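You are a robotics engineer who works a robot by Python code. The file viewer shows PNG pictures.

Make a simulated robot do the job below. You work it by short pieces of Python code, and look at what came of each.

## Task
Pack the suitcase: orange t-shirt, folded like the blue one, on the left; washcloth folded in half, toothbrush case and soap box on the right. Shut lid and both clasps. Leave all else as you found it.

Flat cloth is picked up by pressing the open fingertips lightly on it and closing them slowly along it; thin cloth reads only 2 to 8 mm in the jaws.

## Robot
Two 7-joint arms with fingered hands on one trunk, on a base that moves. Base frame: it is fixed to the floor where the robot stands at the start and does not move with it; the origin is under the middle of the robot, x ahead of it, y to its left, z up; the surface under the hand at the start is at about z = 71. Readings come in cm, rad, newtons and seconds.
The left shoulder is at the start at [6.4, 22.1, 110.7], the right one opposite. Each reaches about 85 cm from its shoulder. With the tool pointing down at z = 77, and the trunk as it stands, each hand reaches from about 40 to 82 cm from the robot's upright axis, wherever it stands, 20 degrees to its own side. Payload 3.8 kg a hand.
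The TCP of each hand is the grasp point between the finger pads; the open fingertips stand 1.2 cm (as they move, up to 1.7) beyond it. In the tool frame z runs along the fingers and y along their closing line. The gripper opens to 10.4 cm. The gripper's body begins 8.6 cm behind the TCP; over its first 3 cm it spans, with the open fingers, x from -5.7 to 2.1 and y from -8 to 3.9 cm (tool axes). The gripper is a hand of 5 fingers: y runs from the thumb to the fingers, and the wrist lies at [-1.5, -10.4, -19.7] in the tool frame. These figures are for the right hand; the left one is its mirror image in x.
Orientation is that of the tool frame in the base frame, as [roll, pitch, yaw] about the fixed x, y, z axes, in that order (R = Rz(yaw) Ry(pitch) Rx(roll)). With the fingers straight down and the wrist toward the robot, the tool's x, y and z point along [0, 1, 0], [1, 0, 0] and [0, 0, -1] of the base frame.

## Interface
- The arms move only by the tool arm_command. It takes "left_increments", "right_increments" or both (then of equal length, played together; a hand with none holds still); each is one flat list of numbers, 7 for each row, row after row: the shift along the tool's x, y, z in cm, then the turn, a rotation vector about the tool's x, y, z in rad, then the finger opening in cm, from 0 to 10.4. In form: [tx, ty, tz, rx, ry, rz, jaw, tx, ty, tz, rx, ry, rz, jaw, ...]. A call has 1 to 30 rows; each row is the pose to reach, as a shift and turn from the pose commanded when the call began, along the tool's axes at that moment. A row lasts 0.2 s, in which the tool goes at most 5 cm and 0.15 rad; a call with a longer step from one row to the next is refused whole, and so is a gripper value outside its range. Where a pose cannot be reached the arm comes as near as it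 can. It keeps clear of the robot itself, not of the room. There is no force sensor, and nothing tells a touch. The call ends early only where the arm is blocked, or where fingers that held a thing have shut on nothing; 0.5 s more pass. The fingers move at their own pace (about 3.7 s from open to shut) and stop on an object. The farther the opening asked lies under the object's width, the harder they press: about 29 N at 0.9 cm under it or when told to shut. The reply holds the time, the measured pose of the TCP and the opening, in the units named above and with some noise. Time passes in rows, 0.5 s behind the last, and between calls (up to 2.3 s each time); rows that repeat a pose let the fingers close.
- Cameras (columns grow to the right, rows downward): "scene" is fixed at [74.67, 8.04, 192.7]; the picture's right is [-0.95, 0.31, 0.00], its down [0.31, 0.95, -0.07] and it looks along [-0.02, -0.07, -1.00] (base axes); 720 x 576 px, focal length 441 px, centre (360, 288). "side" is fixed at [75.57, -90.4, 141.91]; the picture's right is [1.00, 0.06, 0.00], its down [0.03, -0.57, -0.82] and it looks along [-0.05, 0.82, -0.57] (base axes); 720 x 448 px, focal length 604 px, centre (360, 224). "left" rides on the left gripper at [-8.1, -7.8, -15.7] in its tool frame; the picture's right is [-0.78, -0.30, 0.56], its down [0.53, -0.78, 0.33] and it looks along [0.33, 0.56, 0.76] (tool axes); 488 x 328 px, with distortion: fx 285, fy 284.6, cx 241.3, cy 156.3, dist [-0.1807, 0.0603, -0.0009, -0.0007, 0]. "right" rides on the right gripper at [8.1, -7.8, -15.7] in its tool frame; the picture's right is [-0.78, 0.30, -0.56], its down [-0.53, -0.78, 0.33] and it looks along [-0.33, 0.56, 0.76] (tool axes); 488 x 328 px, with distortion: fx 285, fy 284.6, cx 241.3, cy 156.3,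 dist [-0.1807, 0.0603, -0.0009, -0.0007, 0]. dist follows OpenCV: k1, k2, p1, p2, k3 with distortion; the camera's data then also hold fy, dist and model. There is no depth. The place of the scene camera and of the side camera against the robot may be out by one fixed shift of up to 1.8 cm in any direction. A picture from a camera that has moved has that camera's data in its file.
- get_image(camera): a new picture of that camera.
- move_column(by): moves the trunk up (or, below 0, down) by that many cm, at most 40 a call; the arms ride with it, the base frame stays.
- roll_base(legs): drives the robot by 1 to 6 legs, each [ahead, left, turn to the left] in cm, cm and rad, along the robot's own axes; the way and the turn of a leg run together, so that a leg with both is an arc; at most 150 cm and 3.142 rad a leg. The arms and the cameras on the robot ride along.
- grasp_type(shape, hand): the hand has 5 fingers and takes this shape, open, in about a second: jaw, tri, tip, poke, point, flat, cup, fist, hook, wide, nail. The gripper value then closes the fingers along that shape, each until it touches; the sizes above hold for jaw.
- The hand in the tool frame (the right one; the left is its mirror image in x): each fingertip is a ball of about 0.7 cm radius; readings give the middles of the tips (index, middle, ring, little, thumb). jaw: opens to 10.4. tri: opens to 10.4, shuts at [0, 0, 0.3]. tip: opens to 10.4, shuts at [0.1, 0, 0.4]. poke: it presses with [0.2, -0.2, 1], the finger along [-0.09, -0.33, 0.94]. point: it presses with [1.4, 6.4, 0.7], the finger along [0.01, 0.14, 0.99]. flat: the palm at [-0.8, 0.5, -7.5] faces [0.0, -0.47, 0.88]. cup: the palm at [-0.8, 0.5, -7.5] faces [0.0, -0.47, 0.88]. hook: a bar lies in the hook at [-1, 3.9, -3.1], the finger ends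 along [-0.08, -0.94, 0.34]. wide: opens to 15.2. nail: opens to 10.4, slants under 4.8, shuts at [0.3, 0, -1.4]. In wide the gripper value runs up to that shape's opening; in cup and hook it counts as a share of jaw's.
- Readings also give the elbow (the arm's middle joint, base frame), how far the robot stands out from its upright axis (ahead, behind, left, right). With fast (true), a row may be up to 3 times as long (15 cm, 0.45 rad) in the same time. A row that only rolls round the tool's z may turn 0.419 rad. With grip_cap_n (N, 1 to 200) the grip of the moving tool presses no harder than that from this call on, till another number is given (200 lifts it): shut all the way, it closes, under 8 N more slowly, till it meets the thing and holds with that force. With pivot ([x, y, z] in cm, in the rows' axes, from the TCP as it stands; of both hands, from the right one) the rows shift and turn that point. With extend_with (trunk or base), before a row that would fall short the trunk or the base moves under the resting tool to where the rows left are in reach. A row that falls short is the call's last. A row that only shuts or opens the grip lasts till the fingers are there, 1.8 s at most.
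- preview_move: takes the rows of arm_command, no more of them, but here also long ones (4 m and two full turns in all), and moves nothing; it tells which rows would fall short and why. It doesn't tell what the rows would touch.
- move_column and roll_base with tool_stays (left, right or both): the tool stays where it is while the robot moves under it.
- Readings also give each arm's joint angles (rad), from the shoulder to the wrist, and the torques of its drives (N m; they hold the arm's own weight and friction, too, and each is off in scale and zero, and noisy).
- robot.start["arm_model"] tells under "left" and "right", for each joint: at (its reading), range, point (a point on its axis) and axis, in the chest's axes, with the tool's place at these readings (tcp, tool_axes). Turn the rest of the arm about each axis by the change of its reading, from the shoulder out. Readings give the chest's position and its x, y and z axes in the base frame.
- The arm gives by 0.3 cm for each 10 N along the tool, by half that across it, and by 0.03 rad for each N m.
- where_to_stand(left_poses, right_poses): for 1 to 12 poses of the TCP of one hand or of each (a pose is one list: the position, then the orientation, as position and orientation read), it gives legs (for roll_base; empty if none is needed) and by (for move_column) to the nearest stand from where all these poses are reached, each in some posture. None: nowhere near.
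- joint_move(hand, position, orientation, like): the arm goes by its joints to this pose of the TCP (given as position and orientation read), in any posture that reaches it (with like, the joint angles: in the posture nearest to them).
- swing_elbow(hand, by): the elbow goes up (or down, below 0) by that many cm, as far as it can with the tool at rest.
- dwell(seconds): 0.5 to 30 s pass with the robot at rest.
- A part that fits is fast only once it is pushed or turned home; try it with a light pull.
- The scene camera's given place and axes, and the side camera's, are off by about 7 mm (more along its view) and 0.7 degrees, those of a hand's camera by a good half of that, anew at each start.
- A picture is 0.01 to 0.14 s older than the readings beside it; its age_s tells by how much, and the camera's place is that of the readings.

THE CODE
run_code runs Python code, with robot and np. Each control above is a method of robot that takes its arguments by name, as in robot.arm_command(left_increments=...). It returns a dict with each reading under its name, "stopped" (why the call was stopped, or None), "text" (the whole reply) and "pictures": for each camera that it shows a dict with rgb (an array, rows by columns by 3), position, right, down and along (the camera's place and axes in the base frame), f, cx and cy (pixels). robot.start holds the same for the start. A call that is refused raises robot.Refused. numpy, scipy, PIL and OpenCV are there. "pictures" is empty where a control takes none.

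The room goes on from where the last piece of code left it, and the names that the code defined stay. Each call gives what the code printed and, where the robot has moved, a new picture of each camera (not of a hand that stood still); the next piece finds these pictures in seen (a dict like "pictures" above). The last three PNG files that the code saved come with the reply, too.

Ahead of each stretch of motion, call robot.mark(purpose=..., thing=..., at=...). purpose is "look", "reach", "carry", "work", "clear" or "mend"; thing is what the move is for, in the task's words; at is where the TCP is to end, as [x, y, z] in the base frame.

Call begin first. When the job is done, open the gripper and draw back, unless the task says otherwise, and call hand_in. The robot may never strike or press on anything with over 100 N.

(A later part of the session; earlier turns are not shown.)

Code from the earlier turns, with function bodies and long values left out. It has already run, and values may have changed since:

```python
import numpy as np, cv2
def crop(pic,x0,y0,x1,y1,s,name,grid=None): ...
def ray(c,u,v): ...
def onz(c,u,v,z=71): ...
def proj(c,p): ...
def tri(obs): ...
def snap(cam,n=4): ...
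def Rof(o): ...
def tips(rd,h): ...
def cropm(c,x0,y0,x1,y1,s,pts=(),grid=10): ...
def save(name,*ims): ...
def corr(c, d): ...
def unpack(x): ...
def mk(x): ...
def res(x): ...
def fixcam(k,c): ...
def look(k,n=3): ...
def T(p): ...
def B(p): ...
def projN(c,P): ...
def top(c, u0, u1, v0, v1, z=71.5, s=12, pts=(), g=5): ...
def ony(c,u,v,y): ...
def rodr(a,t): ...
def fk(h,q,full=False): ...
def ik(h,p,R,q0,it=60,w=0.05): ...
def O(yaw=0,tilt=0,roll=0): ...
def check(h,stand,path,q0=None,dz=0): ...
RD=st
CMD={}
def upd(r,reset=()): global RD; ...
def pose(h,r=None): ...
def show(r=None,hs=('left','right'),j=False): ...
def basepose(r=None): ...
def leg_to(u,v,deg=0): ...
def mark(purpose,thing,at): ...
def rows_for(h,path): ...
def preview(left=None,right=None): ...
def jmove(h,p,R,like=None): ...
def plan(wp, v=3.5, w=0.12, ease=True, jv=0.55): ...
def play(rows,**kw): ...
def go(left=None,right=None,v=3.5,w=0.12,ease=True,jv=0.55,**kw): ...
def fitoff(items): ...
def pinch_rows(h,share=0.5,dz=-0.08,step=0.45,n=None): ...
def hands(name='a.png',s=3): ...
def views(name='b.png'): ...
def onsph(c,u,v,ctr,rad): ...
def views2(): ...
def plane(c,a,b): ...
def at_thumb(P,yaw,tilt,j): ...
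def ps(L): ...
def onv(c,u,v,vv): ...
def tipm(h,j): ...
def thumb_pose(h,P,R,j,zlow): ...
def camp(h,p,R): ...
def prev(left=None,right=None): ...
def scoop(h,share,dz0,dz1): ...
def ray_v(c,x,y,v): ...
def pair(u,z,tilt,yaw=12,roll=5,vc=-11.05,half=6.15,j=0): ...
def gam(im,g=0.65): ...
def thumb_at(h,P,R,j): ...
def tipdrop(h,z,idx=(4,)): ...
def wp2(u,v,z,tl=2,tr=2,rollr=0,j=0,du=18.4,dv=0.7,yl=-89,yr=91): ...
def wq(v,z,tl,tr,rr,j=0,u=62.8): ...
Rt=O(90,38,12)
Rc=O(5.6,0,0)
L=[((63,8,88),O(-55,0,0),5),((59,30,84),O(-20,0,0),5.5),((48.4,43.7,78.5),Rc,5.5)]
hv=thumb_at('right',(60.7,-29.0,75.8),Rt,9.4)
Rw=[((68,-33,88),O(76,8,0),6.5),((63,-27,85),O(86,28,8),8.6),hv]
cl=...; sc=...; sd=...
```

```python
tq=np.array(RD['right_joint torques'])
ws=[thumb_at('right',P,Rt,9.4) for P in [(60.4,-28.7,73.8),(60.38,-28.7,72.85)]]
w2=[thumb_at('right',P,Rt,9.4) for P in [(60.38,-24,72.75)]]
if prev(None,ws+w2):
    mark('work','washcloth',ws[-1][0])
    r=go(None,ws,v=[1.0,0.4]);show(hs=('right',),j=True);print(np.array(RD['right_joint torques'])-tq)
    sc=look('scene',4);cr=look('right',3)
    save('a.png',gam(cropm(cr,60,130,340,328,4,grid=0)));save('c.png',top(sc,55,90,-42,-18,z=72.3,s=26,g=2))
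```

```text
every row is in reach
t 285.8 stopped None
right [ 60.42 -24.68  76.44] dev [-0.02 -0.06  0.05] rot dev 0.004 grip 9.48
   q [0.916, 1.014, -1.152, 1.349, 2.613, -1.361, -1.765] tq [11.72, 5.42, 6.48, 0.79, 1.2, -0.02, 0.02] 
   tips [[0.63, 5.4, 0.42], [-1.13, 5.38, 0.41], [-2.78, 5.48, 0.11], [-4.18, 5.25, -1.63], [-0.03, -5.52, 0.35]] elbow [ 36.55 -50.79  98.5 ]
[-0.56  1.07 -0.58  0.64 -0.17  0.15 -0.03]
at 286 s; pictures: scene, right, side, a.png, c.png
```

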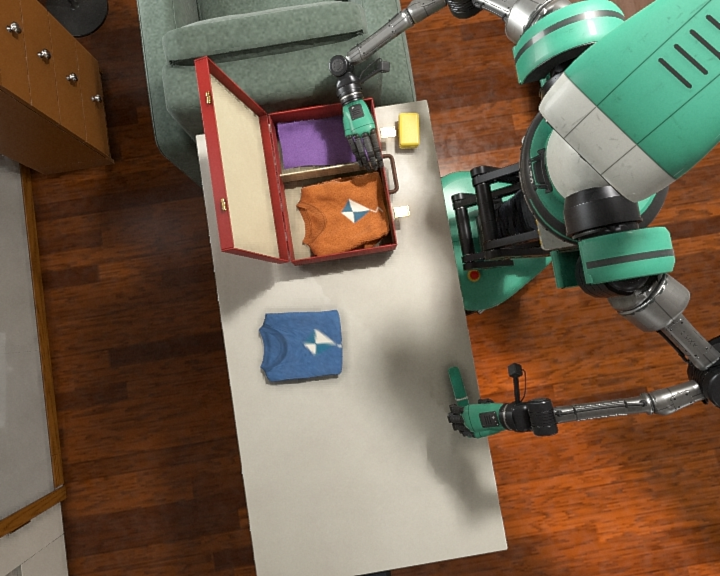

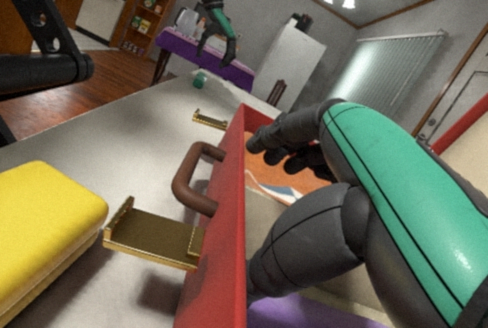

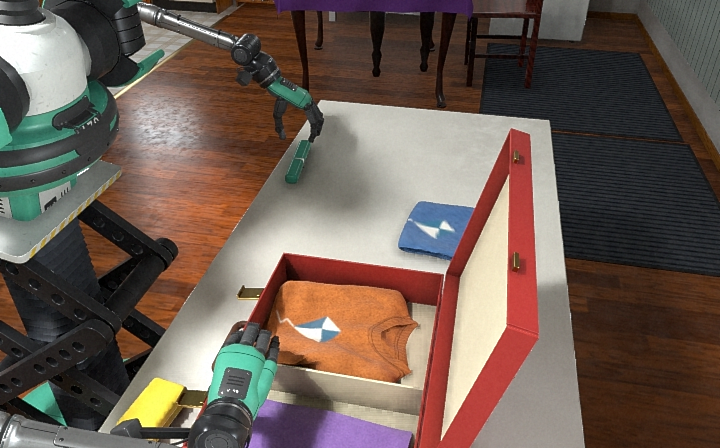

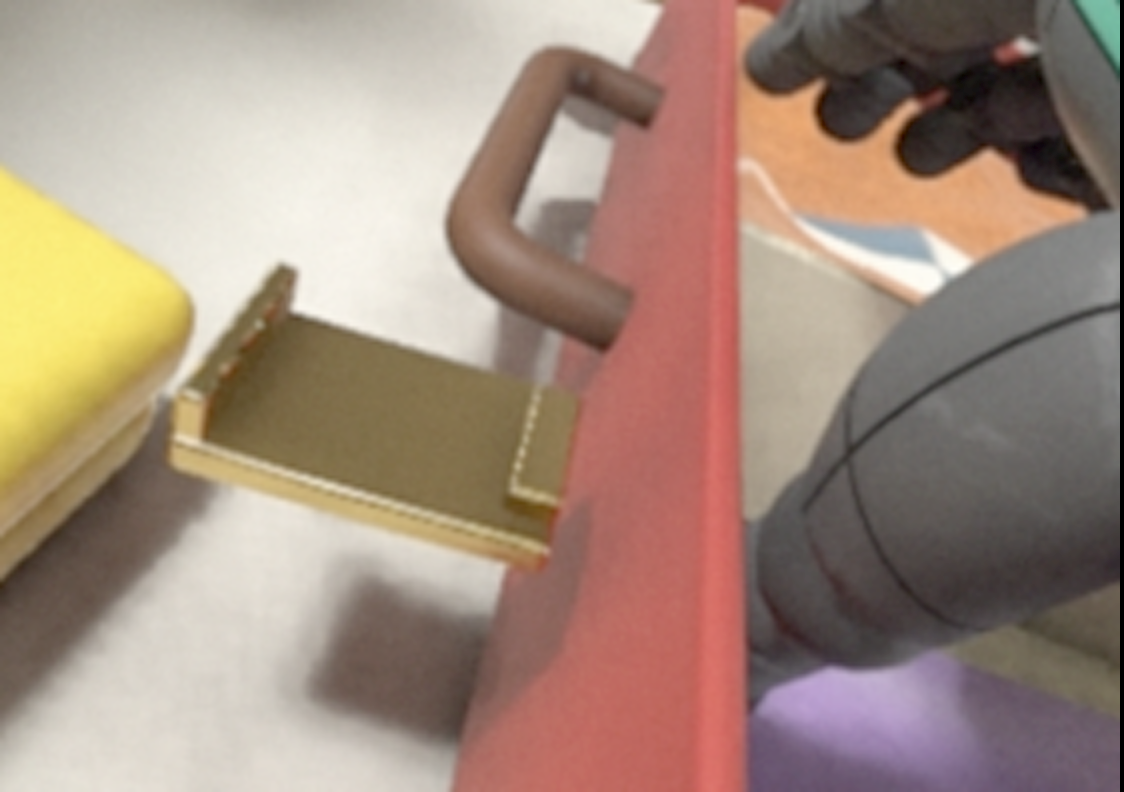

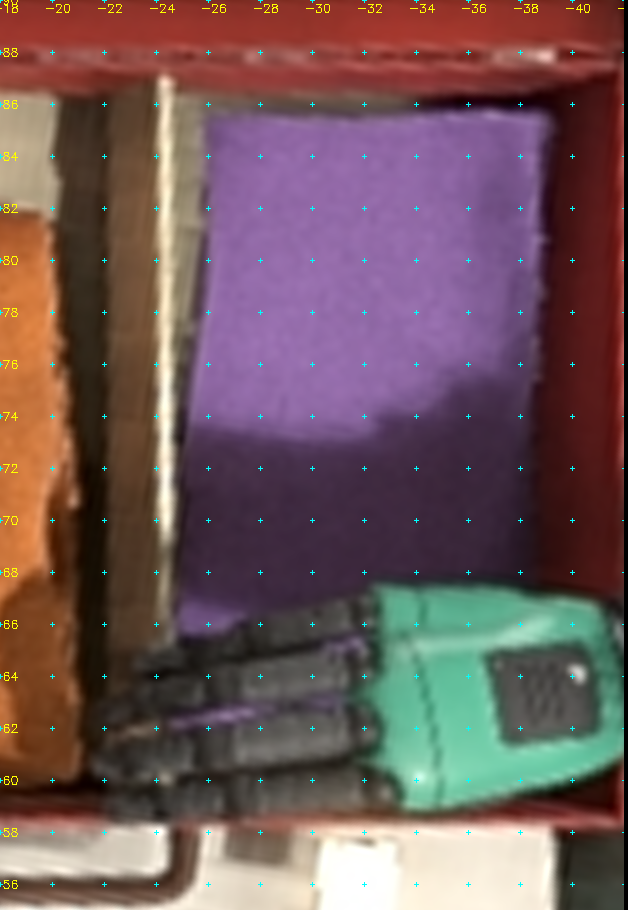

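```python
tq=np.array(RD['right_joint torques'])
ws=[thumb_at('right',P,Rt,9.4) for P in [(60.35,-28.7,72.55),(60.35,-26.6,72.55)]]
mark('work','washcloth',ws[-1][0])
r=go(None,ws,v=[0.3,0.55]);show(hs=('right',),j=True);print(np.array(RD['right_joint torques'])-tq)
sc=look('scene',4);cr=look('right',3);sd=look('side',3)
save('a.png',gam(cropm(cr,160,200,400,328,4,grid=0)));save('c.png',top(sc,55,90,-42,-18,z=72.3,s=26,g=2));save('b.png',cropm(sd,220,370,430,448,5,grid=0))
```

```text
t 287.7 stopped None
right [ 60.47 -22.69  76.26] dev [ 0.06 -0.18  0.17] rot dev 0.005 grip 9.13
   q [0.911, 0.995, -1.15, 1.384, 2.59, -1.309, -1.737] tq [9.61, 3.73, 5.7, 0.51, 1.05, 0.0, -0.07] 
   tips [[0.63, 5.4, 0.42], [-1.13, 5.38, 0.41], [-2.78, 5.48, 0.11], [-4.18, 5.25, -1.63], [0.08, -5.77, -0.01]] elbow [ 36.83 -50.41  98.09]
[-2.11 -1.69 -0.78 -0.28 -0.15  0.02 -0.09]
at 288 s; pictures: scene, right, side, a.png, c.png, b.png
```

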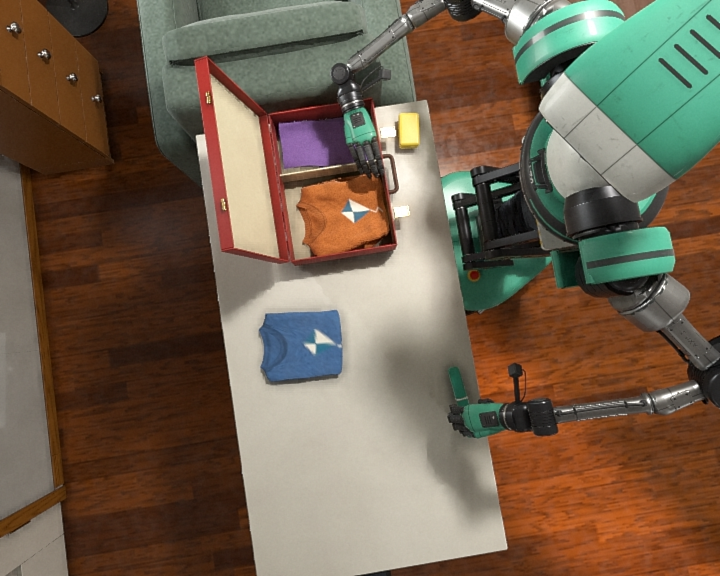

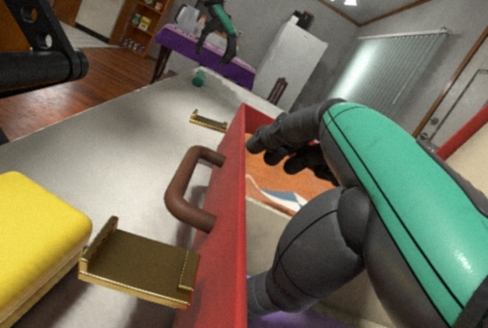

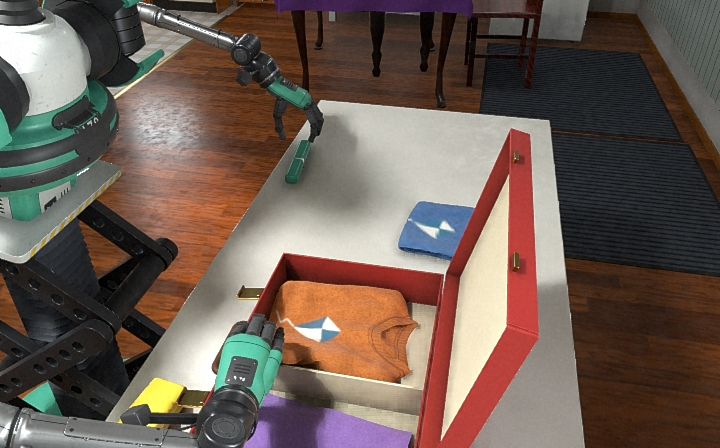

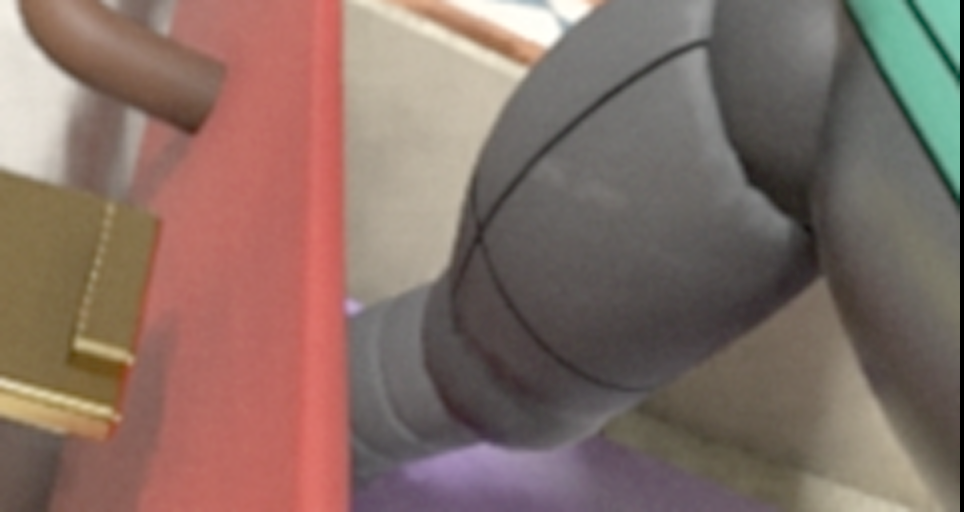

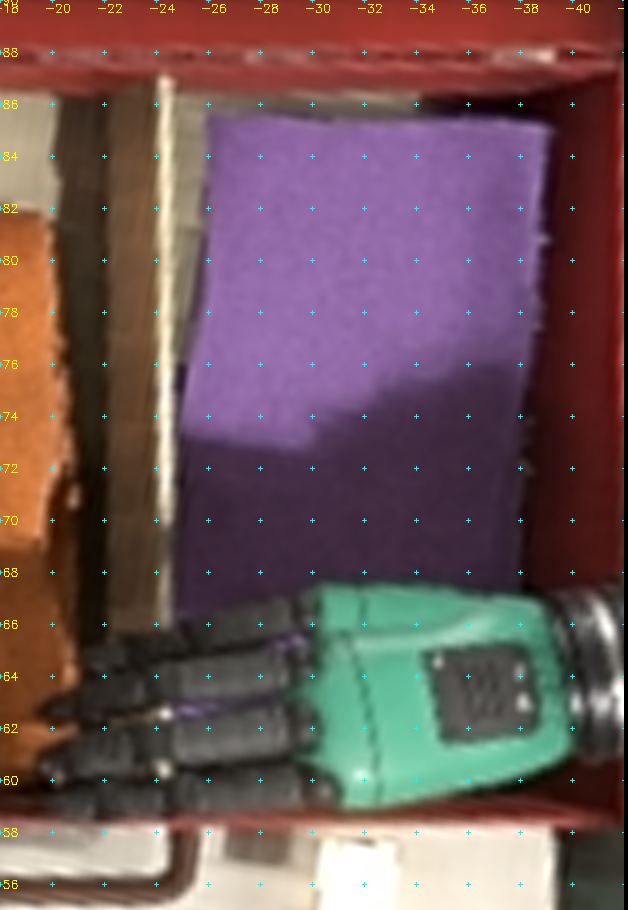

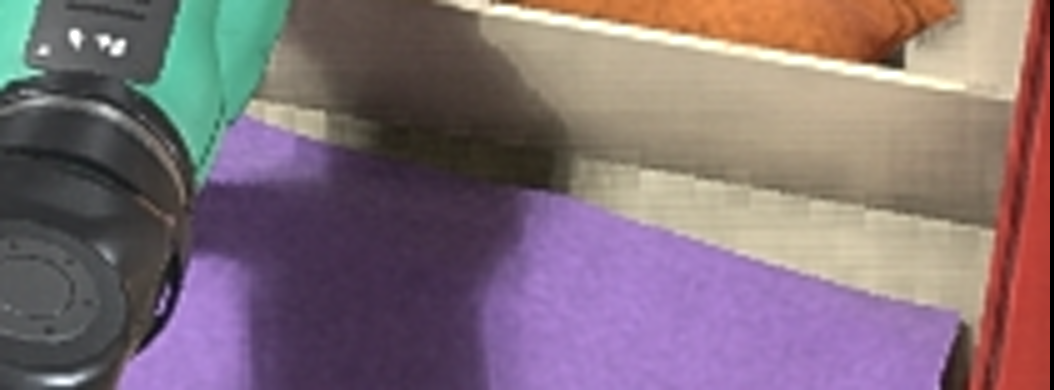

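```python
ws=[thumb_at('right',P,Rt,9.4) for P in [(60.35,-23.8,72.6),(60.45,-24.0,73.8),(61,-24.5,77)]]+[((63,-28,86),O(86,14,4),9.4),((62,-32,89),O(84,0,0),10)]
if prev(None,ws):
    mark('work','washcloth',ws[0][0])
    r=go(None,ws[:1],v=0.55);show(hs=('right',));print(RD['right_fingertips'][4])
    mark('clear','washcloth',ws[-1][0])
    r=go(None,ws[1:],v=[0.8,1.6,3,3]);show(hs=('right',),j=True)
    sc=look('scene',4);cr=look('right',5);sd=look('side',3)
    save('a.png',gam(top(cr,44,80,-42,-18,z=72.3,s=28,g=2)));save('c.png',top(sc,55,90,-42,-18,z=72.3,s=26,g=2));save('b.png',gam(cropm(cr,0,0,330,328,3.2,grid=0)))
```

```text
every row is in reach
t 289.6 stopped None
right [ 60.39 -19.87  76.27] dev [-0.02 -0.16  0.13] rot dev 0.004 grip 9.2
[0.19, -5.35, 0.28]
t 292.5 stopped None
right [ 62.   -32.07  89.02] dev [-0.   -0.07  0.02] rot dev 0.001 grip 9.63
   q [1.271, 1.363, -1.094, 1.888, 2.032, -1.251, -1.059] tq [10.61, 2.82, 8.1, -1.16, 0.98, 0.52, 0.06] 
   tips [[0.61, 5.72, 0.31], [-1.13, 5.76, 0.44], [-2.81, 5.77, 0.08], [-4.29, 5.61, -1.82], [0.06, -5.78, 0.23]] elbow [ 32.05 -55.44 108.11]
at 292 s; pictures: scene, right, side, a.png, c.png, b.png
```

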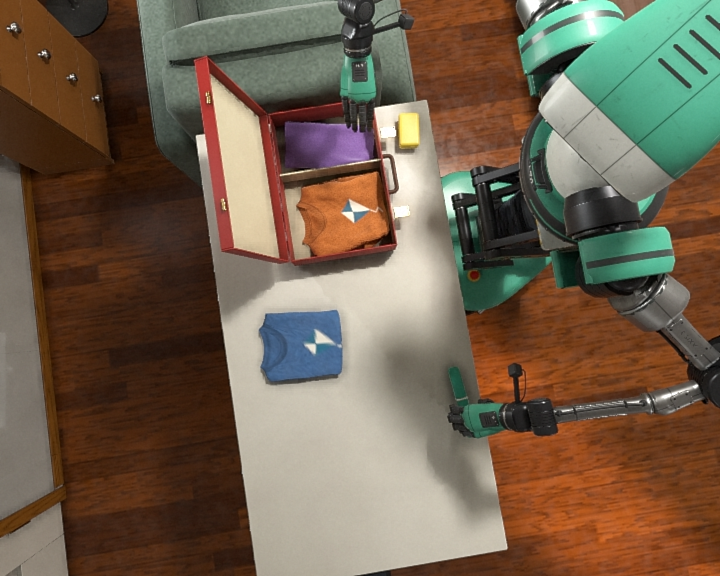

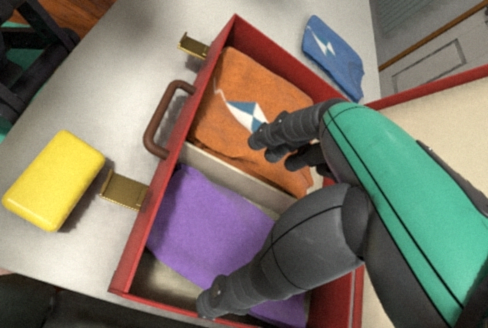

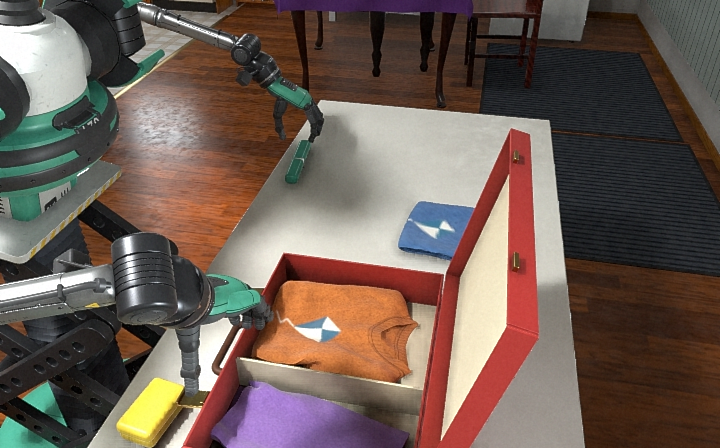

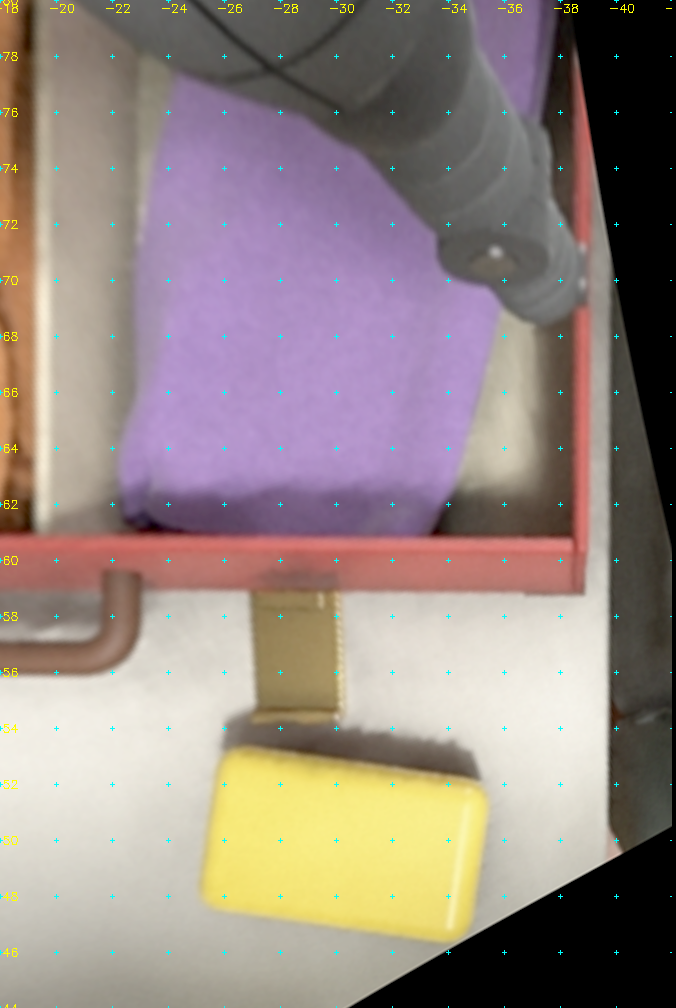

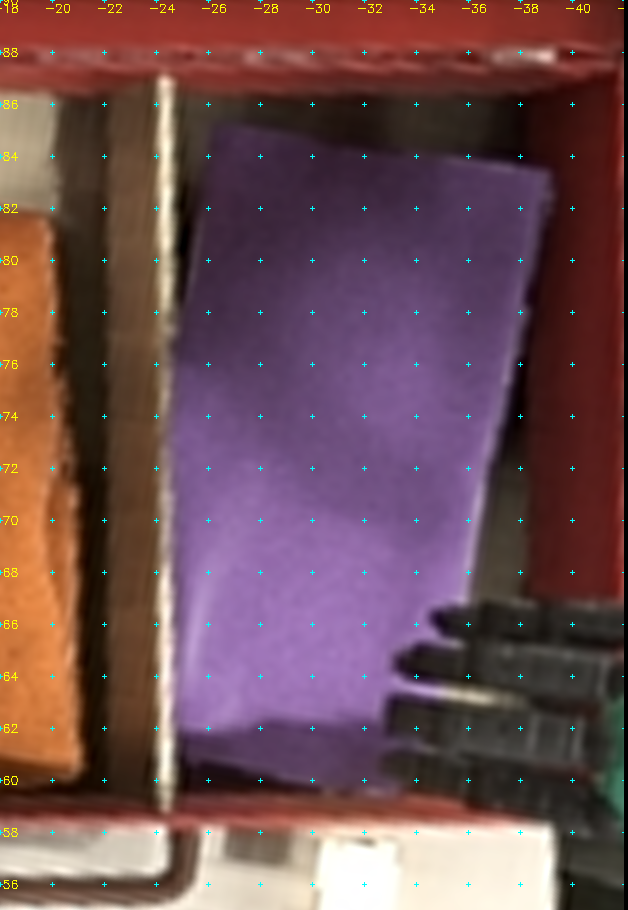

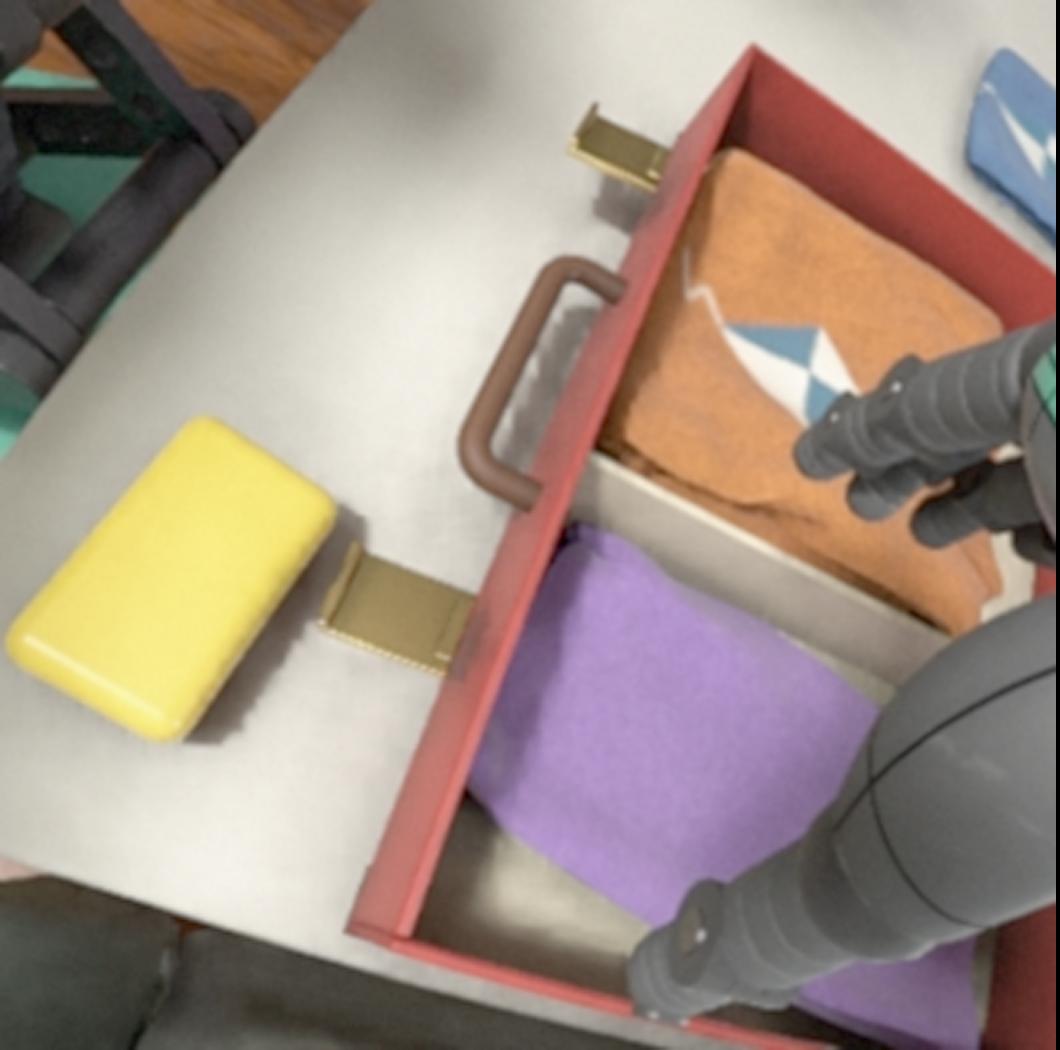

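```python
cr=look('right',10);sd=look('side',10)
save('a.png',gam(cropm(cr,140,140,260,260,8,grid=0),0.8))
save('b.png',gam(cropm(sd,195,365,425,448,5.5,grid=0),0.8))
for k,a,b in (('ruck',(190,166),(262,383)),):
    p,e=tri([(cr,*a),(sd,*b)]);print(k,T(p),e)
for z in (74.4,): print([T(onz(cr,x/3.2,y/3.2,z)).round(2) for x,y in ((203,412),(342,507),(172,745),(2,645))])
```

```text
ruck [ 62.81 -22.06  72.04] [0.03, 0.03]
[array([ 48.14, -26.02,  74.4 ]), array([ 53.33, -26.86,  74.4 ]), array([ 51.99, -35.56,  74.4 ]), array([ 46.88, -34.74,  74.4 ])]
at 292 s; pictures: a.png, b.png
```

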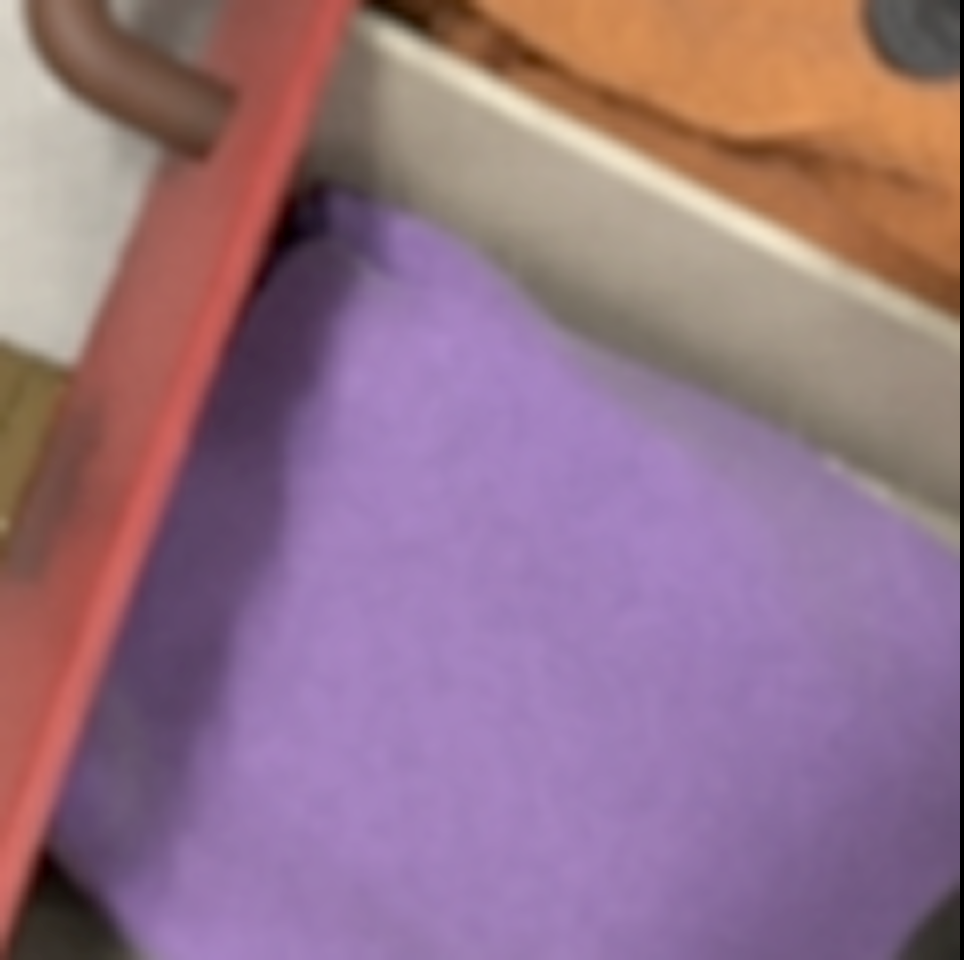

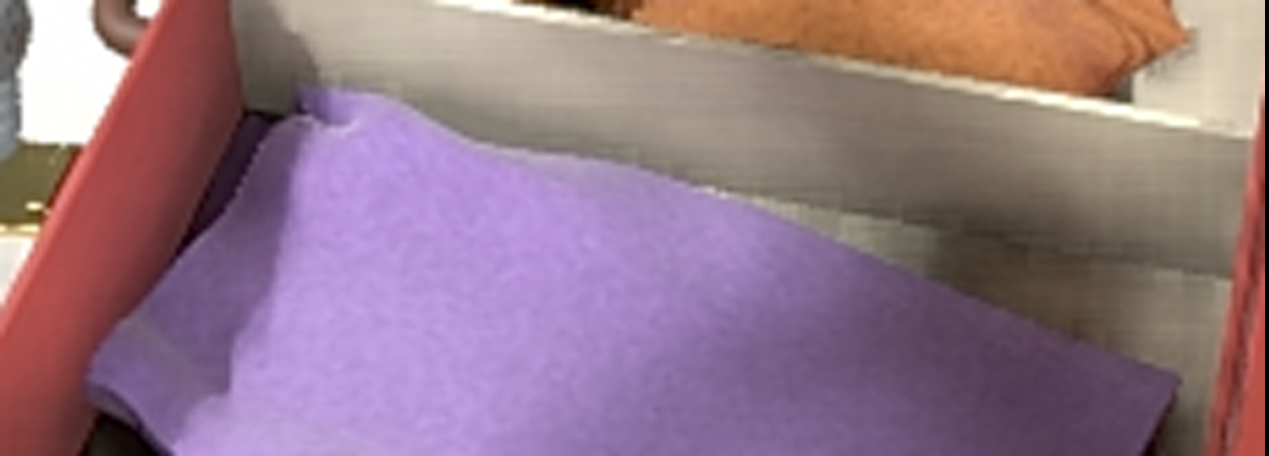

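```python
Rs=O(81.3,0,0)
L=[((48.1,43.3,73.6),Rc,5.0),((48.1,43.3,72.4),Rc,4.8),((48.1,43.3,72.4),Rc,2.0),((48.1,43.3,72.4),Rc,1.6)]
Rw=[((56,-31.3,87),O(83,0,0),10.4),((52.5,-30.9,84),Rs,10.4),((50.0,-30.8,79.5),Rs,10.4),((49.9,-30.8,79),Rs,10.4)]
if prev(L,Rw):
    mark('reach','toothbrush case',L[1][0])
    r=go(L,Rw,v=[2.2,1.5,1.5,1],jv=0.5,grip_cap_n=16);show();print(RD['left_fingertips'])
    sd=look('side',3);cl=look('left',3);cr=look('right',4)
    save('a.png',gam(cropm(cl,140,100,400,300,2.6,grid=0)),gam(cropm(cr,40,100,340,328,2.3,grid=0,pts=tipdrop('right',72.9,(0,1,2,4)))))
    save('c.png',top(cr,42,62,-42,-20,z=74.5,s=30,g=2,pts=[T(p) for p in tips(RD,'right')]))
```

```text
every row is in reach
!! time_s: 296.5
left_position: [54.87, 34.95, 73.88]
left_orientation: [3.112, -0.002, 1.507]
left_grip_width: 1.6
left_shape: jaw
left_fingertips: [[-0.65, 0.54, 0.05], [1.13, 1.18, 0.17], [2.6, 1.64, -0.02], [4.2, 1.75, -1.16], [-0.06, -1.26, 0.28]]
left_joint angles: [1.831, 2.267, -2.19, 2.159, 1.063, -0.471, 0.19]
left_joint torques: [-11.02, 0.19, -3.98, -2.09, -0.18, -4.26, -0.24]
left_elbow: [14.72, 39.31, 107.81]
right_position: [44.37, -38.36, 79.0]
right_orientation: [3.14, 0.002, 2.833]
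right_grip_width: 9.67
right_shape: jaw
right_fingertips: [[0.61, 5.72, 0.31], [-1.1, 5.85, 0.41], [-2.74, 6.04, 0.08], [-4.29, 5.61, -1.82], [-0.02, -6.04, 0.06]]
right_joint angles: [1.018, 1.693, -1.283, 2.274, 1.974, -0.801, -1.157]
right_joint torques: [5.63, 4.99, 6.33, -0.14, 0.85, 0.54, 0.01]
right_elbow: [14.59, -59.72, 111.91]
left joints allow a turn about the tool's z of: [0.175, -0.873]
right joints allow a turn about the tool's z of: [0.524, -2.967]
trunk travel left (down, up): [-19.0, 26.6]
robot x, y, heading: [17.28, -7.9, -0.173]
stands out: [38.0, 39.0, 55.0, 58.0]
chest position: [19.32, -8.53, 111.53]
chest axes: [[0.9687, -0.1664, -0.1844], [0.1698, 0.9855, 0.0025], [0.1813, -0.0337, 0.9829]]
t 296.5 stopped None
left [48.67 43.17 73.88] dev [0. 0. 0.] rot dev 0.000 grip 1.6
right [ 49.87 -30.88  79.  ] dev [0. 0. 0.] rot dev 0.000 grip 9.67
[[-0.65, 0.54, 0.05], [1.13, 1.18, 0.17], [2.6, 1.64, -0.02], [4.2, 1.75, -1.16], [-0.06, -1.26, 0.28]]
at 298 s; pictures: scene, right, left, side, a.png, c.png
```

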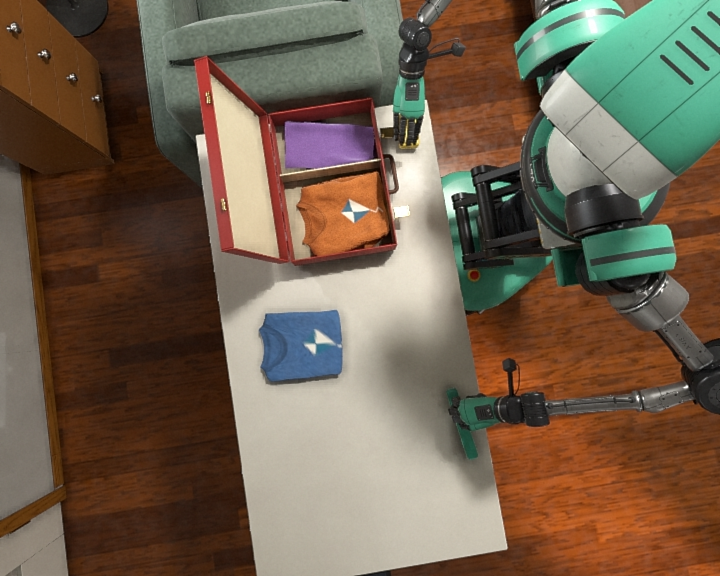

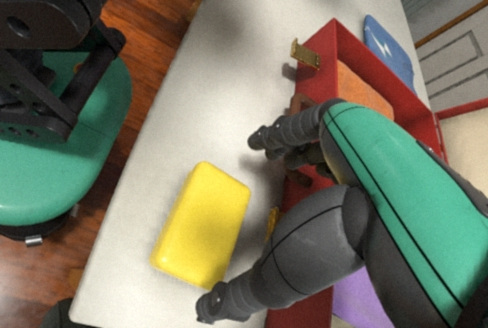

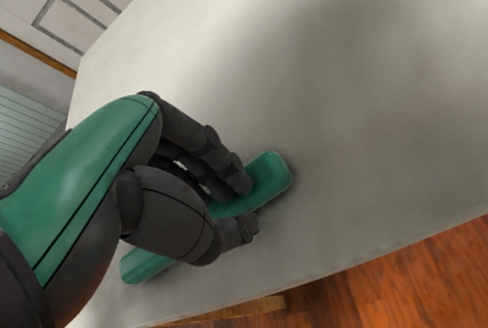

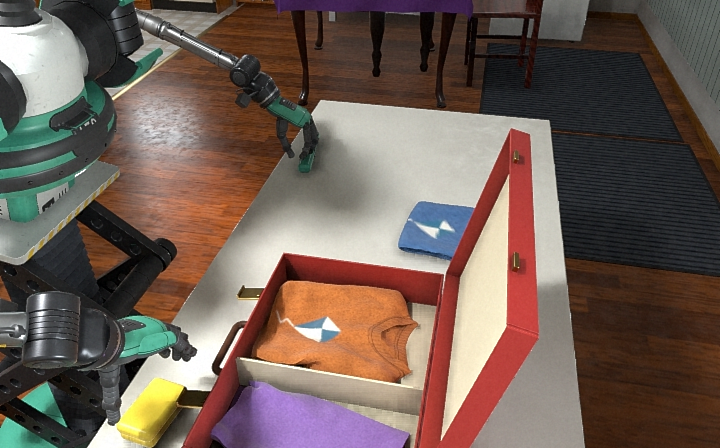

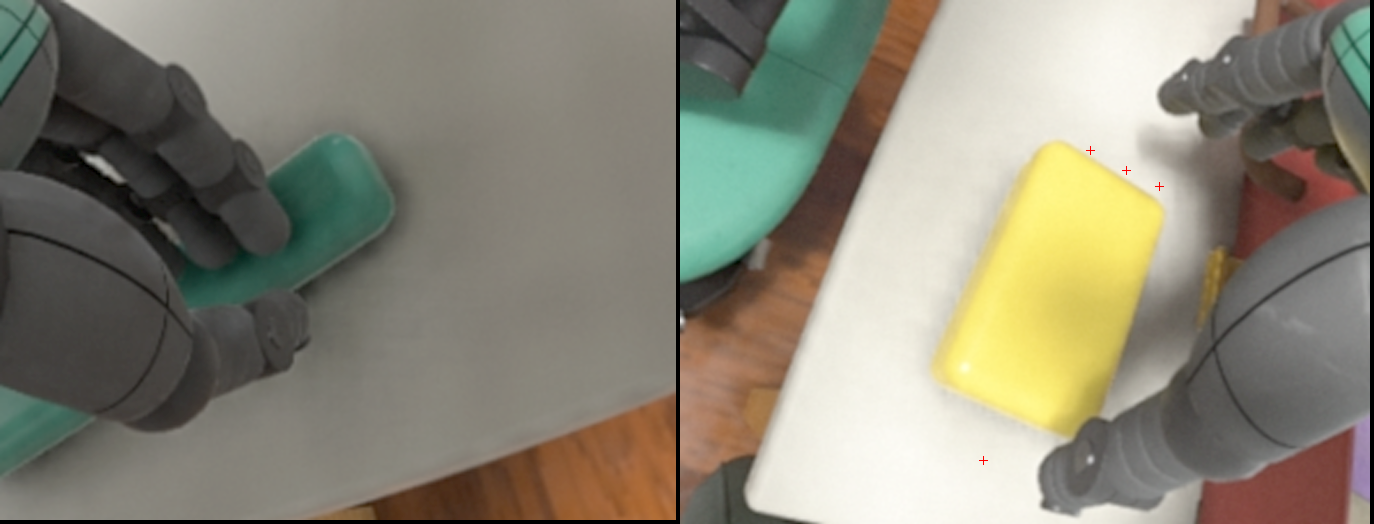

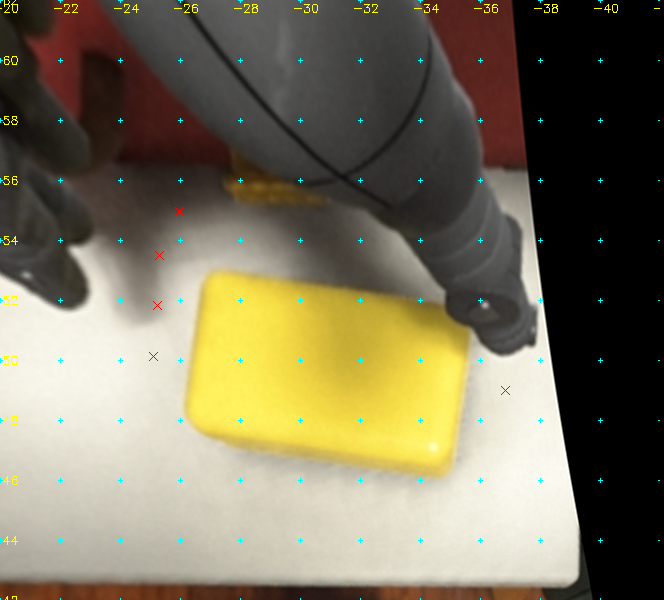

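```python
CMD['left']=[np.array([48.1,43.3,72.4]),Rc,1.6];CMD['right']=[np.array([49.9,-30.8,79.]),Rs,10.4]
mark('mend','toothbrush case',(48.3,46,79))
r=go([((48.3,43.3,76),Rc,1.8),((48.3,46,79),Rc,5.5)],None,v=[1.2,1.5]);show(j=True)
sd=look('side',3);cl=look('left',4);sc=look('scene',4)
save('a.png',gam(cropm(cl,100,60,488,328,2.8,grid=0)))
save('b.png',cropm(sd,250,70,350,190,8,grid=10,pts=list(tips(RD,'left'))))
save('c.png',top(cl,40,58,35,62,z=73.0,s=24,g=2,pts=[T(p) for p in tips(RD,'left')]),top(sc,40,58,35,62,z=73.3,s=24,g=2))
```

```text
t 300.5 stopped None
left [48.2  45.99 79.1 ] dev [-0.1  -0.01  0.1 ] rot dev 0.004 grip 5.3
   q [1.758, 2.323, -1.957, 2.171, 1.347, -0.606, -0.005] tq [-2.24, 0.16, 6.62, 1.07, -0.2, 0.93, 0.05] 
   tips [[-0.62, 3.42, 0.39], [1.05, 3.53, 0.4], [2.73, 3.49, -0.01], [4.18, 3.72, -1.2], [0.07, -3.5, 0.33]] elbow [  7.12  40.32 109.6 ]
right [ 49.91 -30.69  79.08] dev [0.01 0.11 0.08] rot dev 0.003 grip 9.67
   q [1.019, 1.696, -1.279, 2.279, 1.974, -0.801, -1.155] tq [5.35, 4.92, 6.18, -0.34, 0.83, 0.54, 0.01] 
   tips [[0.61, 5.72, 0.31], [-1.1, 5.85, 0.41], [-2.74, 6.04, 0.08], [-4.29, 5.61, -1.82], [-0.02, -6.04, 0.06]] elbow [ 23.83 -56.55 111.9 ]
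at 302 s; pictures: scene, left, side, a.png, b.png, c.png
```

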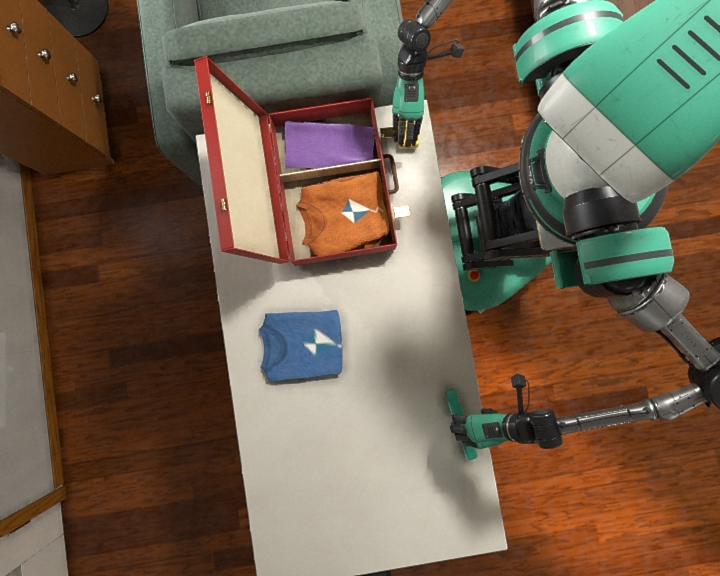

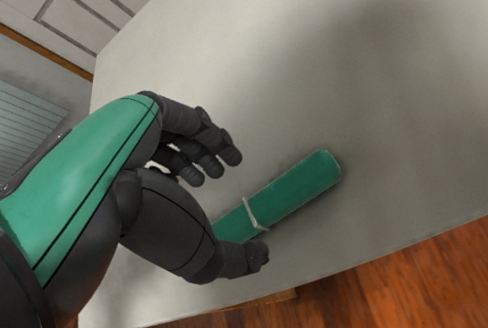

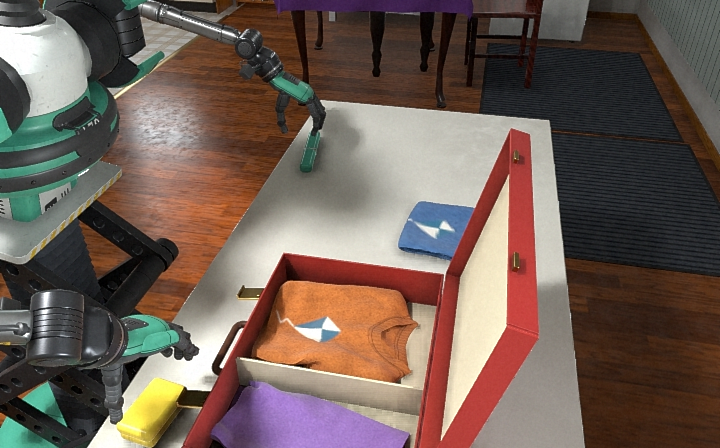

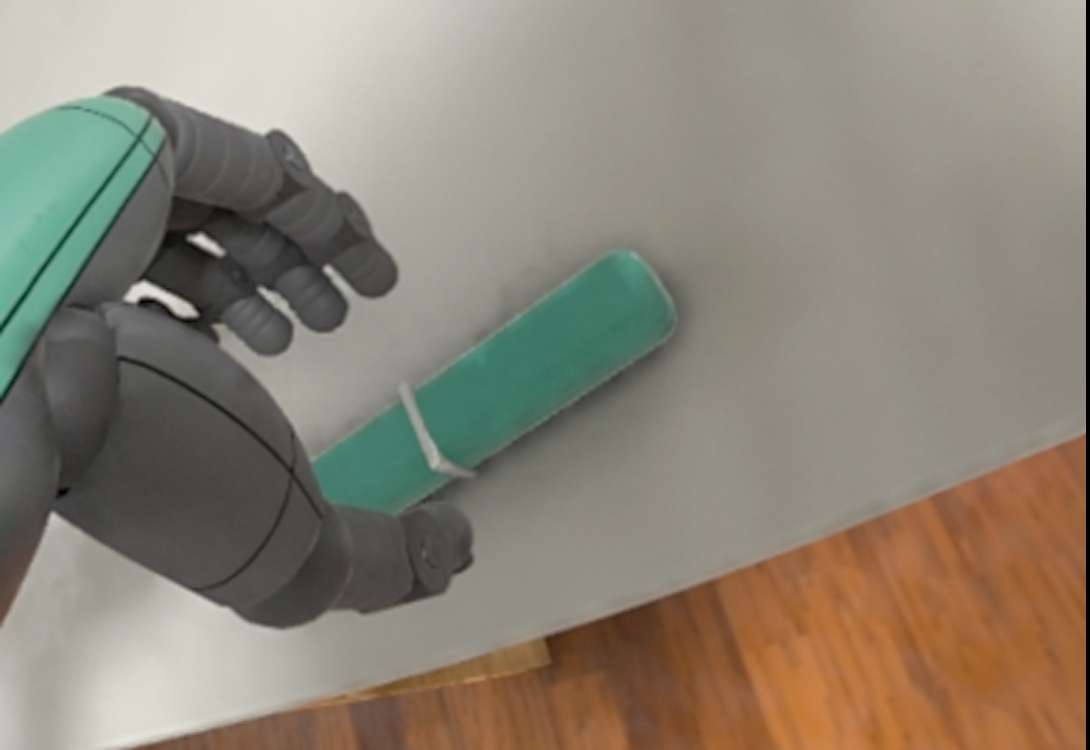

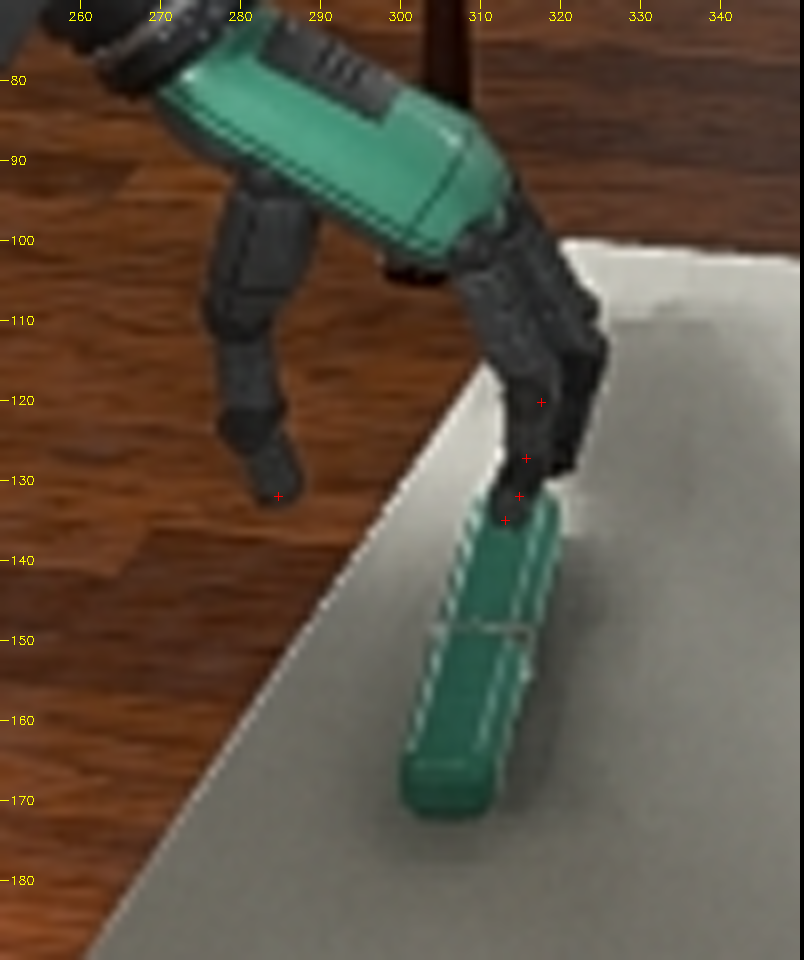

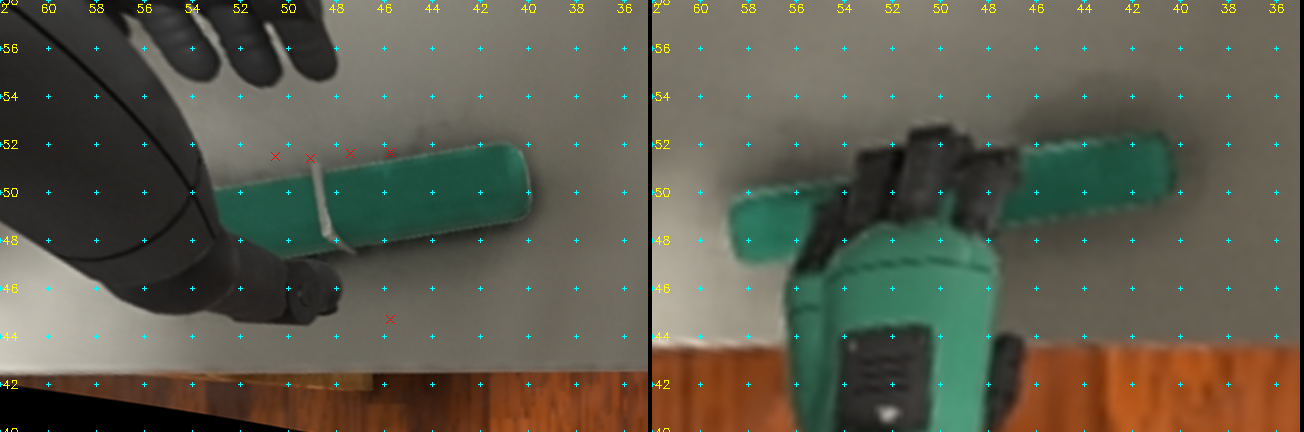

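```python
Rc=O(9,-1,0)
L=[((49.6,48.9,76.5),Rc,6.2),((49.6,48.9,72.45),Rc,6.2)]
Rw=[((49.55,-30.8,76.8),Rs,10.4),((49.55,-30.8,73.5),Rs,10.4)]
if prev(L,Rw):
    tq0={h:np.array(RD[h+'_joint torques']) for h in ('left','right')}
    mark('reach','toothbrush case',L[-1][0])
    r=go(L,Rw,v=[1.3,1.0]);show(j=True)
    sd=look('side',3);cl=look('left',3);cr=look('right',3)
    save('a.png',gam(cropm(cl,140,100,400,300,2.6,grid=0)),gam(cropm(cr,100,100,340,328,2.3,grid=0)))
    save('b.png',cropm(sd,260,100,350,190,7,grid=0),cropm(sd,100,358,220,448,7,grid=0))
```

```text
every row is in reach
t 306.7 stopped None
left [49.57 48.95 72.49] dev [-0.03  0.05  0.04] rot dev 0.008 grip 6.12
   q [1.805, 2.15, -2.162, 1.957, 1.251, -0.443, 0.093] tq [-0.06, -0.73, 6.8, 0.65, -0.2, 0.91, 0.03] 
   tips [[-0.56, 3.78, 0.43], [1.13, 3.82, 0.36], [2.82, 3.94, 0.02], [4.3, 4.08, -1.18], [0.02, -3.89, 0.26]] elbow [ 11.16  42.89 108.62]
right [ 49.55 -30.83  73.5 ] dev [-0.   -0.03  0.  ] rot dev 0.003 grip 9.71
   q [0.93, 1.607, -1.354, 2.187, 1.913, -0.691, -1.223] tq [5.72, 5.92, 6.09, 0.57, 0.71, 0.47, 0.06] 
   tips [[0.6, 5.9, 0.37], [-1.1, 5.85, 0.41], [-2.74, 6.04, 0.08], [-4.29, 5.61, -1.82], [-0.02, -6.04, 0.06]] elbow [ 25.45 -56.59 110.01]
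at 308 s; pictures: scene, right, left, side, a.png, b.png
```

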